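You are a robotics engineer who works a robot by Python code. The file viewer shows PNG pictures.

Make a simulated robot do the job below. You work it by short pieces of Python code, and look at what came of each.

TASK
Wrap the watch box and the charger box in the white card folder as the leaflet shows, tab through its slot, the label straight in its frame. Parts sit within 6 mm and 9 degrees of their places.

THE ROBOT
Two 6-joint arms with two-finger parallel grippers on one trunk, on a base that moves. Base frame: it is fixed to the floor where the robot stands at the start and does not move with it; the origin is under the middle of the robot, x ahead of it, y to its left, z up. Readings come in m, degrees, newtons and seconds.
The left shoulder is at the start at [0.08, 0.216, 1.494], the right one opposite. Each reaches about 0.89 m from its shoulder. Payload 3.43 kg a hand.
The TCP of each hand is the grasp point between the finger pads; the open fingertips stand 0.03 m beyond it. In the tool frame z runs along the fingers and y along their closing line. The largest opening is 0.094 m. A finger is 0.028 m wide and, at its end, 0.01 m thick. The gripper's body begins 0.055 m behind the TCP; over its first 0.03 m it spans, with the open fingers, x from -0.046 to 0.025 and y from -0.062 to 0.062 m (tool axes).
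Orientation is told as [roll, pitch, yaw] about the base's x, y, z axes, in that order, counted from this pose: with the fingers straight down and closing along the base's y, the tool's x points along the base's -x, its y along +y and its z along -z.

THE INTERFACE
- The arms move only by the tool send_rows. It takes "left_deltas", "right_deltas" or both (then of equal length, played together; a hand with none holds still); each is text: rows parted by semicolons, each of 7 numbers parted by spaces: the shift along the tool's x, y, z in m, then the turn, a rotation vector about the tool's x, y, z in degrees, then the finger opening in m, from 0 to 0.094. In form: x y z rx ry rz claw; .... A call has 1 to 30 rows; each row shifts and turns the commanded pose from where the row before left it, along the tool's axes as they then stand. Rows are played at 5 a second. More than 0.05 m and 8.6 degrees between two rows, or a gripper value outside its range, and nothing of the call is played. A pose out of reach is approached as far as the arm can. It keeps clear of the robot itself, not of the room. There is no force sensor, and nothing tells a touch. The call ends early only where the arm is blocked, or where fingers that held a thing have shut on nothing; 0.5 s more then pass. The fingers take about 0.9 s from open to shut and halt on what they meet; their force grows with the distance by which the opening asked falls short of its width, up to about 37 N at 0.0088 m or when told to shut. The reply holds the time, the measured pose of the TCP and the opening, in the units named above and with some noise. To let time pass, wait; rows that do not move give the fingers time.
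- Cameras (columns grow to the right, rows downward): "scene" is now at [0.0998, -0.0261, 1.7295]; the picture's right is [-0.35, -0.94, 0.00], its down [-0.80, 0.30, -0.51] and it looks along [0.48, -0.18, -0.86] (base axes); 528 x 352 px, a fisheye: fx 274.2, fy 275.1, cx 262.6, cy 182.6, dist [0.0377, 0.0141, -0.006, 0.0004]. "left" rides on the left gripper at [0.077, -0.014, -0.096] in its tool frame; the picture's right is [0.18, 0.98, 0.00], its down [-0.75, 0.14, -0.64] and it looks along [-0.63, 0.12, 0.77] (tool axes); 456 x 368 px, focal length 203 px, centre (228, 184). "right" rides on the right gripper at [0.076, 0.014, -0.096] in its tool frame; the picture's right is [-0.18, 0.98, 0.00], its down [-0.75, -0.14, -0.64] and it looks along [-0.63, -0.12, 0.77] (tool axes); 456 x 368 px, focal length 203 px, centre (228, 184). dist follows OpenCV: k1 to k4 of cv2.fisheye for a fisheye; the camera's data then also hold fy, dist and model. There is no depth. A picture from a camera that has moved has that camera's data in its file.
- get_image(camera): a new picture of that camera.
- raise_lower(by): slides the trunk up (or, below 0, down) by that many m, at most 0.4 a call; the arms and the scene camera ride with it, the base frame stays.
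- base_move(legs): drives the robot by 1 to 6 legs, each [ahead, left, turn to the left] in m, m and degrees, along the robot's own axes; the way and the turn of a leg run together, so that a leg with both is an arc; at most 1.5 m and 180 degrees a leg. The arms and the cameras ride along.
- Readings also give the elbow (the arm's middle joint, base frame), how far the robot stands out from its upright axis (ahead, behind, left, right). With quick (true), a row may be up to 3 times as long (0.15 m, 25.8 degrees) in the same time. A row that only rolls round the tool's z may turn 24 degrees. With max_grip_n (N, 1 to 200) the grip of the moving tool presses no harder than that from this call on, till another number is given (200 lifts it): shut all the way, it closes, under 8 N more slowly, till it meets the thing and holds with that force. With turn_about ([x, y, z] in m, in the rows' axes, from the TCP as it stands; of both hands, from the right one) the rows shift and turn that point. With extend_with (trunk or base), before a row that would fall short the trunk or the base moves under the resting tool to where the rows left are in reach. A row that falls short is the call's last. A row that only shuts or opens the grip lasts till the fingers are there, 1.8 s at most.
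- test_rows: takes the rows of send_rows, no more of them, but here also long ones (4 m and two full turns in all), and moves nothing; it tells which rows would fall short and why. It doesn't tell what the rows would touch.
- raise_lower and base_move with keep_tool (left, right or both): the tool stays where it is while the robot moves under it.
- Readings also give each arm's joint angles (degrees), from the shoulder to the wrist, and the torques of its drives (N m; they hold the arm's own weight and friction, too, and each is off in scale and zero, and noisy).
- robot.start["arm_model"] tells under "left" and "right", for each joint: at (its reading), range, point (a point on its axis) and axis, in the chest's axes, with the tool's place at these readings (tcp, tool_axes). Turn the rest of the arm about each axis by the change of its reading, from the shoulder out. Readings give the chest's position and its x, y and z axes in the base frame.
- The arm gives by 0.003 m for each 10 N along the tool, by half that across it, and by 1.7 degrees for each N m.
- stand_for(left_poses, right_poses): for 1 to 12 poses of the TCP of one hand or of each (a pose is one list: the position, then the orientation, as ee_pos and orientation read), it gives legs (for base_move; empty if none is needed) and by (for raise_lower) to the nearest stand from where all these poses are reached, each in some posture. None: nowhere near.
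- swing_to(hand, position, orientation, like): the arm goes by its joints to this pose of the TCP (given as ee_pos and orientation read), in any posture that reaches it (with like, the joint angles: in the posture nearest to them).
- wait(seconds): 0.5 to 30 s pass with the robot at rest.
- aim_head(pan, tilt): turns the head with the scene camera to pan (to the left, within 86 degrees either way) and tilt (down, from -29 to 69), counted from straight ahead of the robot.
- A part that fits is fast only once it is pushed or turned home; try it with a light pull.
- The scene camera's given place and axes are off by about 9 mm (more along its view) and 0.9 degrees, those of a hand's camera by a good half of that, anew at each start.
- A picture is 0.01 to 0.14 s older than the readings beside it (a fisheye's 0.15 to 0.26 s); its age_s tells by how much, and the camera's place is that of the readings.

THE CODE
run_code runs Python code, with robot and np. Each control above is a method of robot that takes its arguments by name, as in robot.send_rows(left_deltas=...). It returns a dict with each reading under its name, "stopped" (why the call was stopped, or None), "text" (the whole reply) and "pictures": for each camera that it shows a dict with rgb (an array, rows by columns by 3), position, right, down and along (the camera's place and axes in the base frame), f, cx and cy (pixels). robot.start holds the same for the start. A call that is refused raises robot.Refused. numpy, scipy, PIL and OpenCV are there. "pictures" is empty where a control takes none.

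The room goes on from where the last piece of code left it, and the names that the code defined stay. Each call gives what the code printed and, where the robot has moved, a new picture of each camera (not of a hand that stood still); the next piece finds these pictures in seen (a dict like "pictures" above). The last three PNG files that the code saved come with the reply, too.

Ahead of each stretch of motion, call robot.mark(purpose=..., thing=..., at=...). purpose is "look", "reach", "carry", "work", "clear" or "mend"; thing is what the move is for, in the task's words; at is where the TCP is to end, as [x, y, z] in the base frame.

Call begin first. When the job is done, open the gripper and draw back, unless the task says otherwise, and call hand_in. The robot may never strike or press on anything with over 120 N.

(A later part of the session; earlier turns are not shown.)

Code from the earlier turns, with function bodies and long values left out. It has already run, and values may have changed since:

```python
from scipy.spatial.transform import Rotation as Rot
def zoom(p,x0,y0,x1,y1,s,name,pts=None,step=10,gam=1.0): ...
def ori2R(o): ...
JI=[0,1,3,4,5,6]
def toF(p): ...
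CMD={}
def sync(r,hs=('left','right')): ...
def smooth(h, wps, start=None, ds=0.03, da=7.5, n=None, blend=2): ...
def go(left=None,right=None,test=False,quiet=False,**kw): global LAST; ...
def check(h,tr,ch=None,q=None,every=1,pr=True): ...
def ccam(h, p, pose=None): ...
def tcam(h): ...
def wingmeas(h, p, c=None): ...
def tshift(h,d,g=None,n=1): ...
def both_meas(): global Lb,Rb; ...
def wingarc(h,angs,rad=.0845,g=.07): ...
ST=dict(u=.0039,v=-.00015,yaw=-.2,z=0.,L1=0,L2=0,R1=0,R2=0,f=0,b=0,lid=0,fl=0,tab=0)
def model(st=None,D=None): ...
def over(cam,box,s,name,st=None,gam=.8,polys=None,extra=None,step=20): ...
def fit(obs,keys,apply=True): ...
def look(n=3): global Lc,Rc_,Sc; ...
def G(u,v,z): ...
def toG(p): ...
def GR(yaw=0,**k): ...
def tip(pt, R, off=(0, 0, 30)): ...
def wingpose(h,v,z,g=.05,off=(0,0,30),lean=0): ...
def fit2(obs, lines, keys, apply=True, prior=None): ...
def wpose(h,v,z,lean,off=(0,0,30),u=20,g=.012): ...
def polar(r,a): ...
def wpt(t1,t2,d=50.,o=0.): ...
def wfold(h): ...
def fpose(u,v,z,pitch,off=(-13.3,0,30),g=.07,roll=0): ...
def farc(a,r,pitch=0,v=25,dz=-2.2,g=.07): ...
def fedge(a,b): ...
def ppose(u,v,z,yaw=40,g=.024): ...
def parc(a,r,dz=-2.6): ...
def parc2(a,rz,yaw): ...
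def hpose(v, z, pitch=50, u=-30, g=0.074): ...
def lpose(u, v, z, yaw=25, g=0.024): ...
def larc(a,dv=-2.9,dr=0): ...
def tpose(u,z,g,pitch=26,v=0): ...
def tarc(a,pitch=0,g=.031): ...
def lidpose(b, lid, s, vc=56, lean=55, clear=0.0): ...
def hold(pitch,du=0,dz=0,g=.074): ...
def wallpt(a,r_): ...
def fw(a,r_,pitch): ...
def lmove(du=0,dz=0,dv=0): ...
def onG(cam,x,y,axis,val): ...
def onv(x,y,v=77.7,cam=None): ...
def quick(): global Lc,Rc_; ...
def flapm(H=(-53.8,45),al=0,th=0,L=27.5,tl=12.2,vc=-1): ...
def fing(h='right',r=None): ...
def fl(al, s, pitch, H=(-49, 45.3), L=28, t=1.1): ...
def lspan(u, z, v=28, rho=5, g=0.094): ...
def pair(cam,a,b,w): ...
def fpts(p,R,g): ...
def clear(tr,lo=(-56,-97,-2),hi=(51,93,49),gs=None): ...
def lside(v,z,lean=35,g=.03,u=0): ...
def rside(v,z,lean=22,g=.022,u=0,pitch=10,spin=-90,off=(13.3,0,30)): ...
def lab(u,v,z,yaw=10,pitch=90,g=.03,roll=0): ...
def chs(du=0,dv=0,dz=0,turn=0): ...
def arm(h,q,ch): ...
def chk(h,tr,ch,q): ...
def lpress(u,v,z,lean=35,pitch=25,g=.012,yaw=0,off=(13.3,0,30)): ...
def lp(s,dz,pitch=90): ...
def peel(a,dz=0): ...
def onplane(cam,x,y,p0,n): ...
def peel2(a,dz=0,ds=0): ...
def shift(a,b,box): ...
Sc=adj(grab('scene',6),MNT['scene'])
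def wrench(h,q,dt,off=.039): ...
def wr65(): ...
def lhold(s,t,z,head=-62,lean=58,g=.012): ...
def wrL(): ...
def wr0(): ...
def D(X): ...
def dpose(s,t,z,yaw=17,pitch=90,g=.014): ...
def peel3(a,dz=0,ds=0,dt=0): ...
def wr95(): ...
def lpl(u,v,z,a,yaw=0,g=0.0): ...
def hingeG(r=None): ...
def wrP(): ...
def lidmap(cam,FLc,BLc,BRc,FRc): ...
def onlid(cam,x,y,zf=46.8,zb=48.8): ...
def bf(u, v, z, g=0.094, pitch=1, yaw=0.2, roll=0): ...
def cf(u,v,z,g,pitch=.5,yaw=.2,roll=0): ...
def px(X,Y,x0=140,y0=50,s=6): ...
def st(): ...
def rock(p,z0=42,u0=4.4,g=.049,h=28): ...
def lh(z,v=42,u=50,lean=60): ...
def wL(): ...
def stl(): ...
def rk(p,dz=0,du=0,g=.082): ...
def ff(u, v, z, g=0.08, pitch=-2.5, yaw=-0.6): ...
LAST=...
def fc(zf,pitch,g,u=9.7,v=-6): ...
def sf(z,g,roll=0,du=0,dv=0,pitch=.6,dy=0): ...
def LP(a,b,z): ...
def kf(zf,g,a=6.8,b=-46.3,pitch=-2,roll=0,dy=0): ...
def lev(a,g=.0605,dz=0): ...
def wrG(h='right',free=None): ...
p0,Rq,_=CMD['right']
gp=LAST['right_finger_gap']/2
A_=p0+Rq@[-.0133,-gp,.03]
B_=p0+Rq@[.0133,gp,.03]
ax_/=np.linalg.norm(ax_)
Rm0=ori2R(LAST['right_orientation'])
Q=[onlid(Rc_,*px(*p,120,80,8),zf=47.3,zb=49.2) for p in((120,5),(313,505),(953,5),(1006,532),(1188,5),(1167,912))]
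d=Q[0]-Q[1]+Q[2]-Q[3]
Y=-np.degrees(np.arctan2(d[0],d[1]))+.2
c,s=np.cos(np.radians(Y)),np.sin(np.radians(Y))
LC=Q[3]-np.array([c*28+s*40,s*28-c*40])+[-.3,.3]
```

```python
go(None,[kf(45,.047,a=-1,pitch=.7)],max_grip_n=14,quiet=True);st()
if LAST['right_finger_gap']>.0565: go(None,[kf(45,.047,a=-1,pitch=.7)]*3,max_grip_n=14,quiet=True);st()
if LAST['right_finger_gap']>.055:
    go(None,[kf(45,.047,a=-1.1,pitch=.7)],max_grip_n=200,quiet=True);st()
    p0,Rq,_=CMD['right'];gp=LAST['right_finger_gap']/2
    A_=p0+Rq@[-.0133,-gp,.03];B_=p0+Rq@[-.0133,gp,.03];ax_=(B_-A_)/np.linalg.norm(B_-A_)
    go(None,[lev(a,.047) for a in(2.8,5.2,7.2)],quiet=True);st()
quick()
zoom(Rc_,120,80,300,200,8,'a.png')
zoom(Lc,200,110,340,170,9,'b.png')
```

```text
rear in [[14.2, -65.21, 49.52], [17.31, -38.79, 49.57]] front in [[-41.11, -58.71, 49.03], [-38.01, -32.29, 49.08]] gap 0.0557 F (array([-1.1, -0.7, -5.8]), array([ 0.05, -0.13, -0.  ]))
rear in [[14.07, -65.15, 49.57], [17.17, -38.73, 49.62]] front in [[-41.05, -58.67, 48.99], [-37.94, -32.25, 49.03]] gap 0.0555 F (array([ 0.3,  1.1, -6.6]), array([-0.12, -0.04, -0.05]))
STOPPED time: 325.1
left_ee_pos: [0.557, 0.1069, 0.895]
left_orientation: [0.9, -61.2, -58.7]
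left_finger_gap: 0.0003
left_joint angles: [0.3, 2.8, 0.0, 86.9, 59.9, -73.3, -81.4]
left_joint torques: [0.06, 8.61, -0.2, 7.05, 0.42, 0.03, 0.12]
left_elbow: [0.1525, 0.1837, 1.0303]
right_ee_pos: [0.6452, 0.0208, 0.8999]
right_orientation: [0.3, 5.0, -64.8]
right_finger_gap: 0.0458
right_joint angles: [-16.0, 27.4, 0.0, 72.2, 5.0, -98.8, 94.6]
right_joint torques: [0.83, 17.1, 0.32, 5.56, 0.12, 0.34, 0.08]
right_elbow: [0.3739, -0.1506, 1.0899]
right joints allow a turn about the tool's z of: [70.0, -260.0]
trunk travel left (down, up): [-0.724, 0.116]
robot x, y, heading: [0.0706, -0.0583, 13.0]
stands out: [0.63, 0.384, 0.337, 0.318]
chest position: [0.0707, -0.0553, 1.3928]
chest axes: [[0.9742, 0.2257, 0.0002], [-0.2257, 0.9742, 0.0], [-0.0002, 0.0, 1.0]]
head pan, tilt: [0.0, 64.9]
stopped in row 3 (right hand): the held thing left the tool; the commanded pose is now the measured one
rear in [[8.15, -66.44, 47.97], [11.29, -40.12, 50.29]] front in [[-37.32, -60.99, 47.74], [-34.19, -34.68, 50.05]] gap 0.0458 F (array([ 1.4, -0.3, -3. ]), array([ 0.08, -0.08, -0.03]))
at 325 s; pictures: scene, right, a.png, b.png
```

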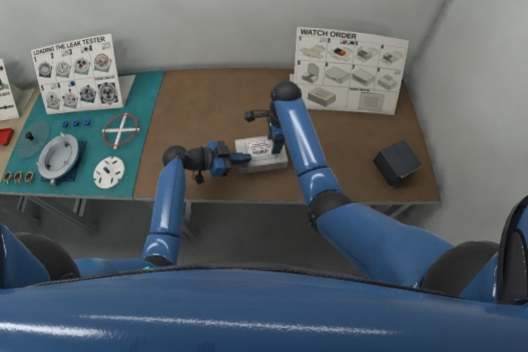

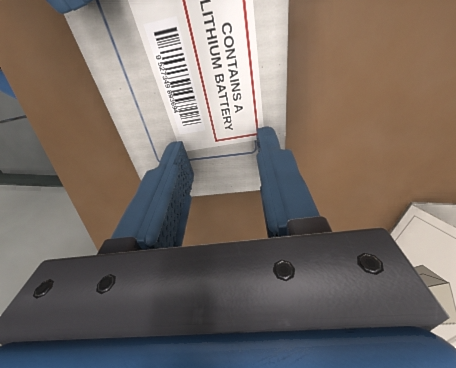

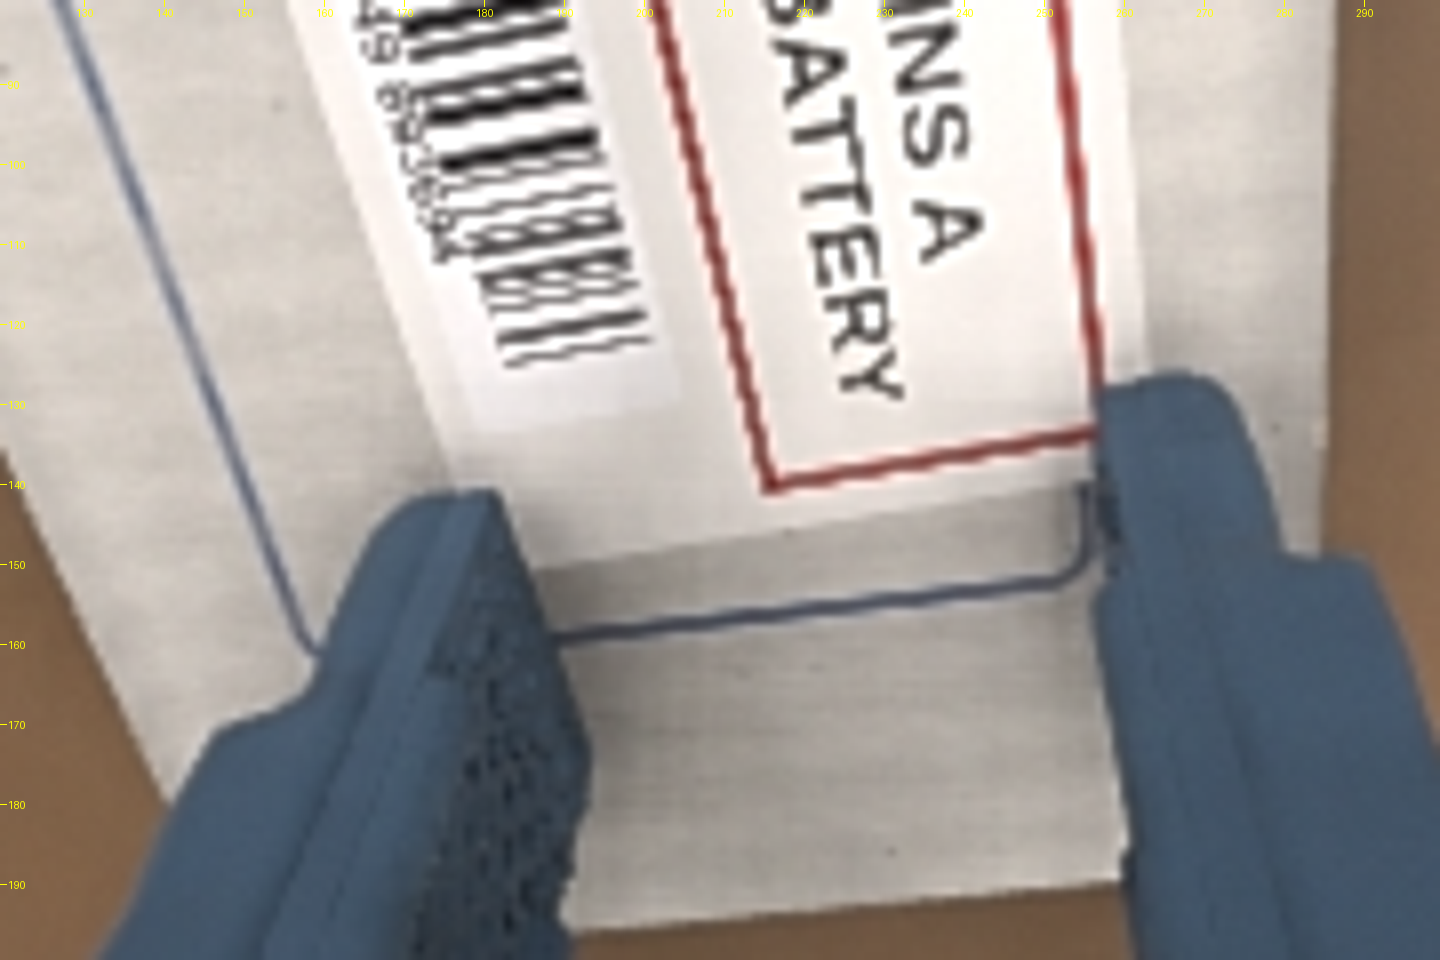

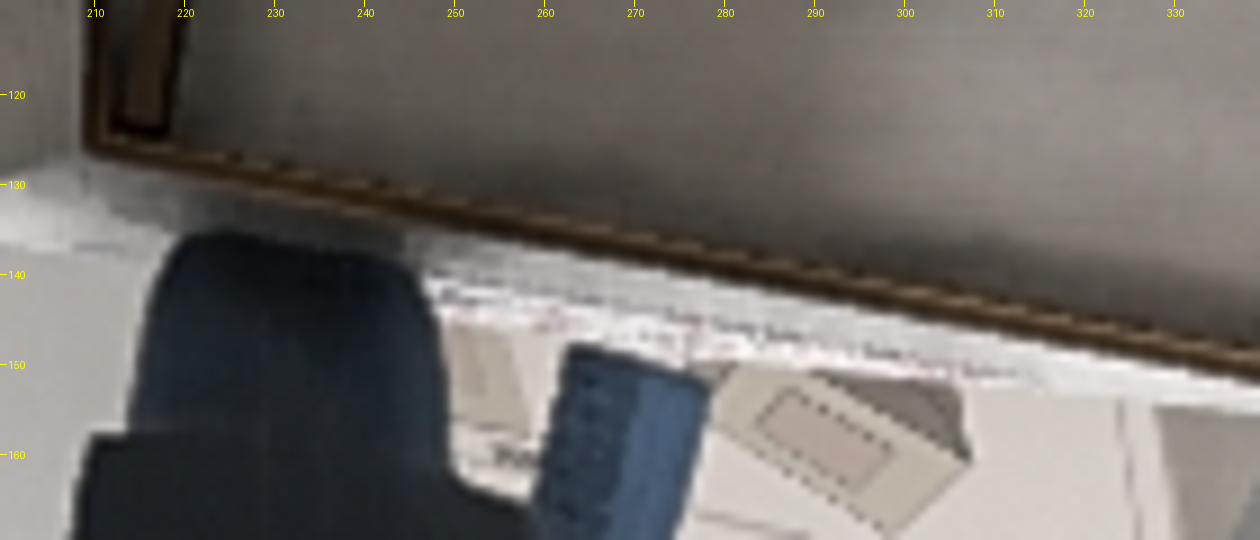

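```python
sync(LAST,('right',))
RE=kf(135,.094,a=-15,b=-150,pitch=4,roll=8)
LE=wpose('left',150,95,45,off=(0,0,30),u=-45,g=.094)
TR=[kf(53,.046,a=0,pitch=.5,roll=5)]+smooth('right',[kf(80,.094,a=-2,b=-60,pitch=1,roll=6),RE],start=kf(53,.046,a=0,pitch=.5,roll=5),blend=2)
l0=lh(50,42,-42);l1=lh(68,60,-42)
TL=[l0]+smooth('left',[(l1[0],l1[1],.094),LE],start=l0,blend=2)
check('right',TR);check('left',TL);go(TL,TR,test=True)
robot.mark(purpose='clear',thing='white card folder',at=[float(x) for x in RE[0]])
go(TL,TR,max_grip_n=200)
look(6)
zoom(Rc_,0,0,456,260,3,'a.png',step=20)
zoom(Lc,130,20,380,190,6,'b.png')
zoom(Sc,200,110,440,210,6,'c.png')
```

```text
right n 7 maxerr 0.0 at 2 min [ -16.   26.    0.   73.    5. -113.   84.] max [ -3.  27.   0.  90.   9. -99.  94.] step 4.0
left n 6 maxerr 0.0 at 2 min [ -1.   0.   0.  87.  45. -96. -79.] max [ 11.   3.   0. 106.  58. -73. -73.] step 6.0
every row is in reach
t 327.7 rows 7
left F [-0.0932  0.1518  0.9407] err mm [-3.5  4.2  3.5] ang 1.26 gap 0.094 q [12.4, -0.2, 0.0, 106.3, 46.1, -96.3, -74.3] tq [0.6, 8.76, -0.28, 7.93, 1.02, 0.29, 0.04]
right F [ 0.018  -0.1593  0.9874] err mm [-1.2  0.4 -0.7] ang 0.37 gap 0.0937 q [-2.9, 26.0, 0.0, 90.1, 9.2, -113.0, 84.0] tq [0.61, 17.18, 0.47, 6.54, 0.3, 0.11, 0.08]
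at 328 s; pictures: scene, right, left, a.png, b.png, c.png
```

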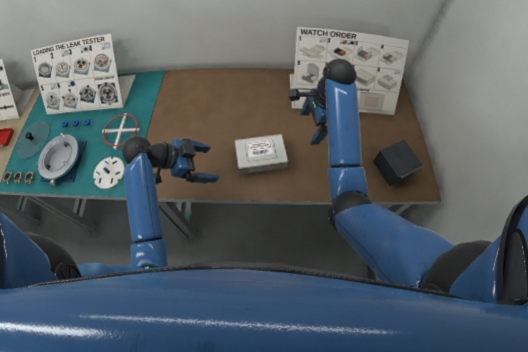

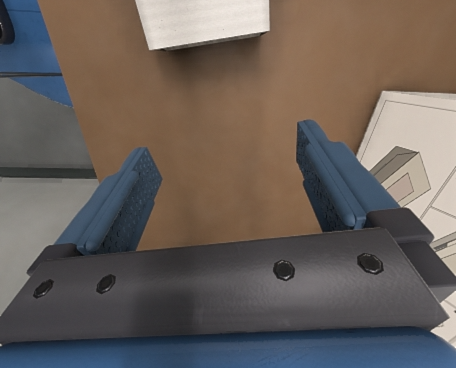

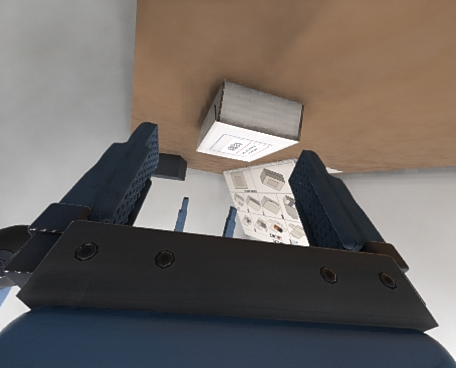

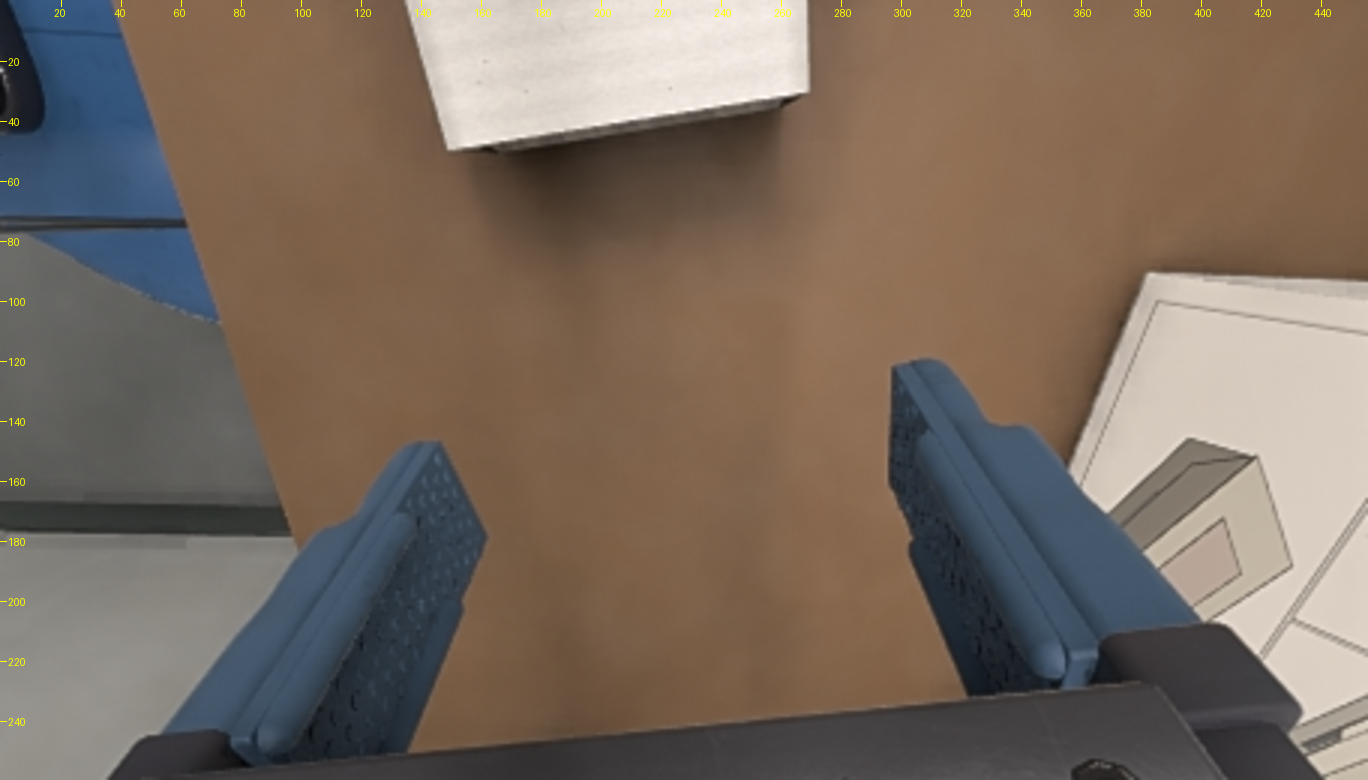

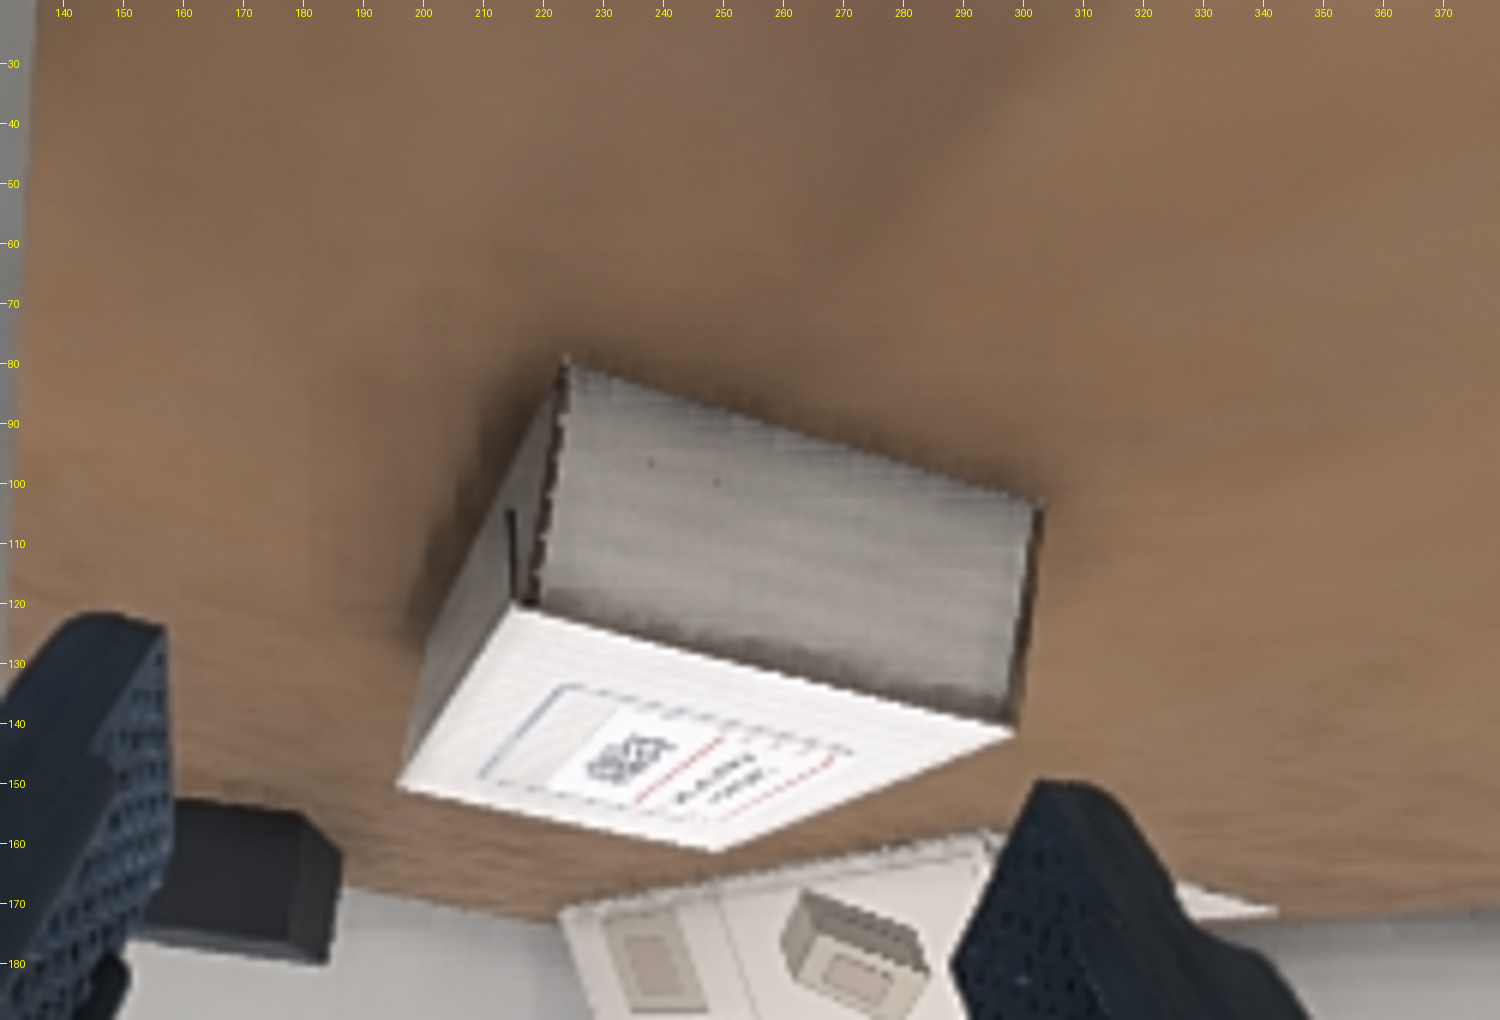

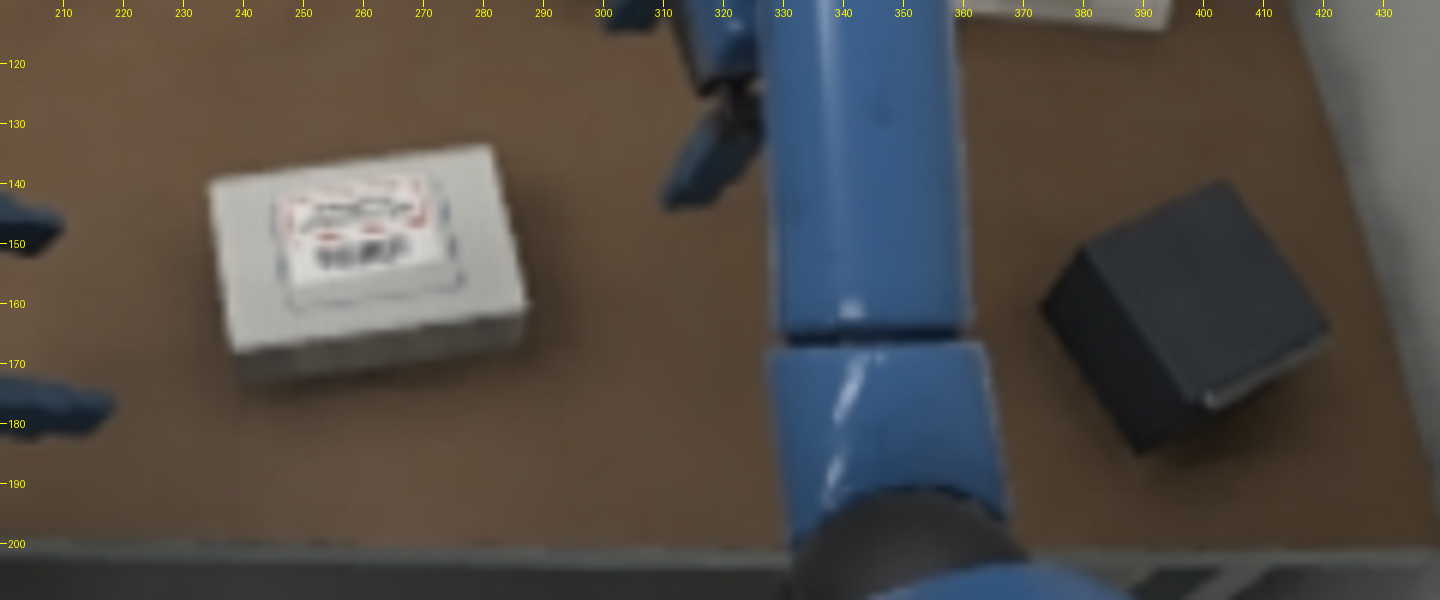

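```python
look(12)
def boost(cam,x0,y0,x1,y1,s,name,lo,hi):
    img=np.clip((cam['rgb'].astype(float)-lo)/(hi-lo),0,1)*255;zoom(img.astype(np.uint8),x0,y0,x1,y1,s,name)
boost(Lc,185,70,240,160,12,'a.png',30,170)
boost(Sc,228,150,295,182,20,'b.png',30,130)
Q=np.array([onG(Sc,*px(*p,200,110,6),2,48) for p in((208,184),(491,144),(529,305),(231,351))]);print(Q.round(1),toF(G(*Q.mean(0))))
d=Q[0]-Q[1]+Q[3]-Q[2];print('yaw',ST['yaw']-np.degrees(np.arctan2(d[0],d[1])))
for n,p in dict(lidFL=(513,601),flapL=(509,510),wallTop=(531,601),wallBot=(566,360)).items():
    print(n,[onG(Lc,*px(*p,130,20,6),1,v).round(1) for v in(82,76,70)])
print(ST)
```

```text
[[ 44.5  64.1  48. ]
 [ 21.6 -91.4  48. ]
 [-79.9 -74.6  48. ]
 [-57.5  80.9  48. ]] [-0.0063 -0.0103  0.869 ]
yaw 10.76465842840567
lidFL [array([-56.6,  82. ,  46.6]), array([-56.5,  76. ,  44.2]), array([-56.5,  70. ,  41.8])]
flapL [array([-59.5,  82. ,  30.5]), array([-59.5,  76. ,  27.6]), array([-59.5,  70. ,  24.8])]
wallTop [array([-53.5,  82. ,  46.1]), array([-53.3,  76. ,  43.7]), array([-53.2,  70. ,  41.2])]
wallBot [array([-53.2,  82. ,   1.2]), array([-53. ,  76. ,  -2.5]), array([-52.8,  70. ,  -6.2])]
{'u': 0.008800947720568882, 'v': 0.00046256666675708, 'yaw': 19.06218247234688, 'z': 0.0, 'L1': 72, 'L2': 104, 'R1': 66, 'R2': 108, 'f': 87, 'b': 92, 'lid': 88, 'fl': 92, 'tab': 88}
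at 328 s; pictures: a.png, b.png
```

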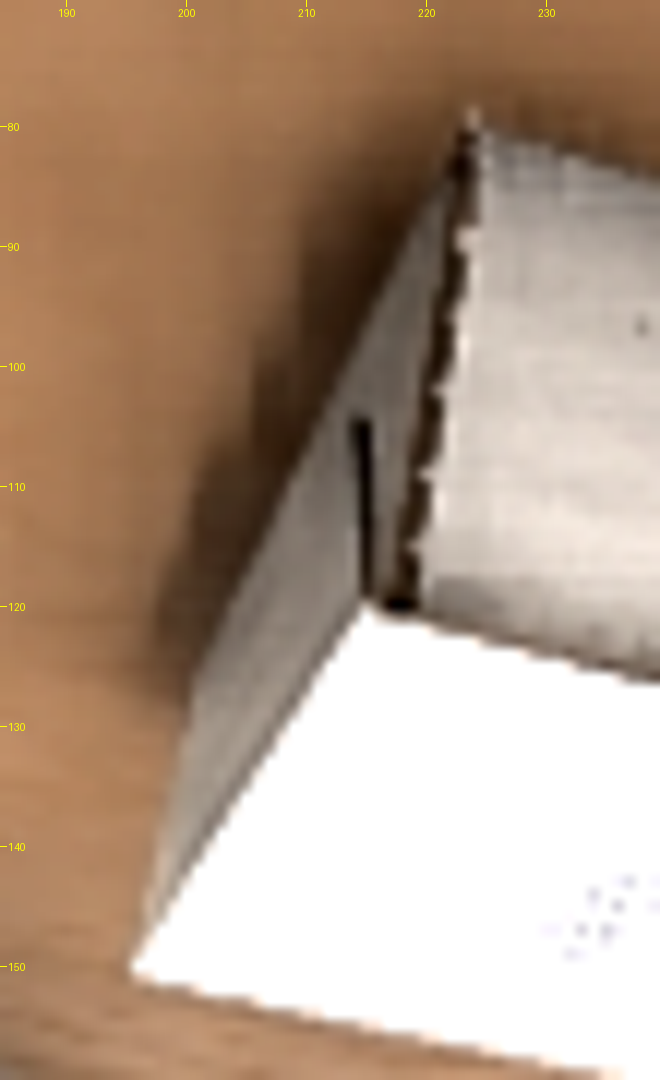

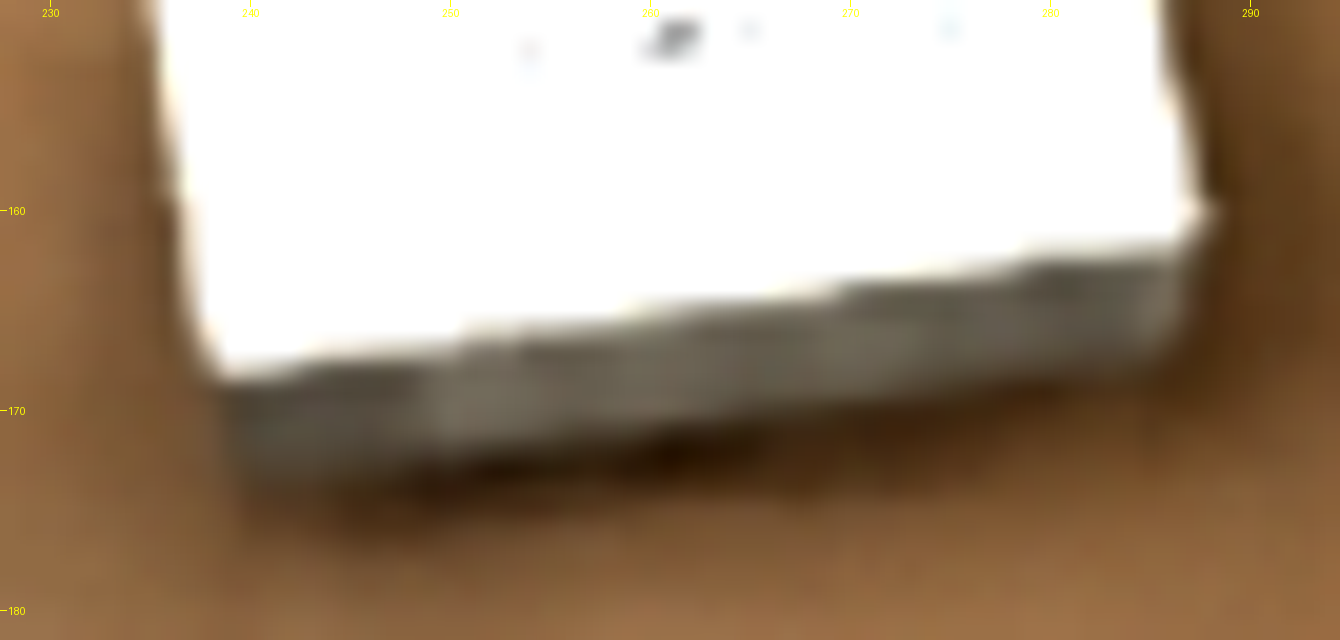

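Request:
hand_in()

```text
Handed in.
```

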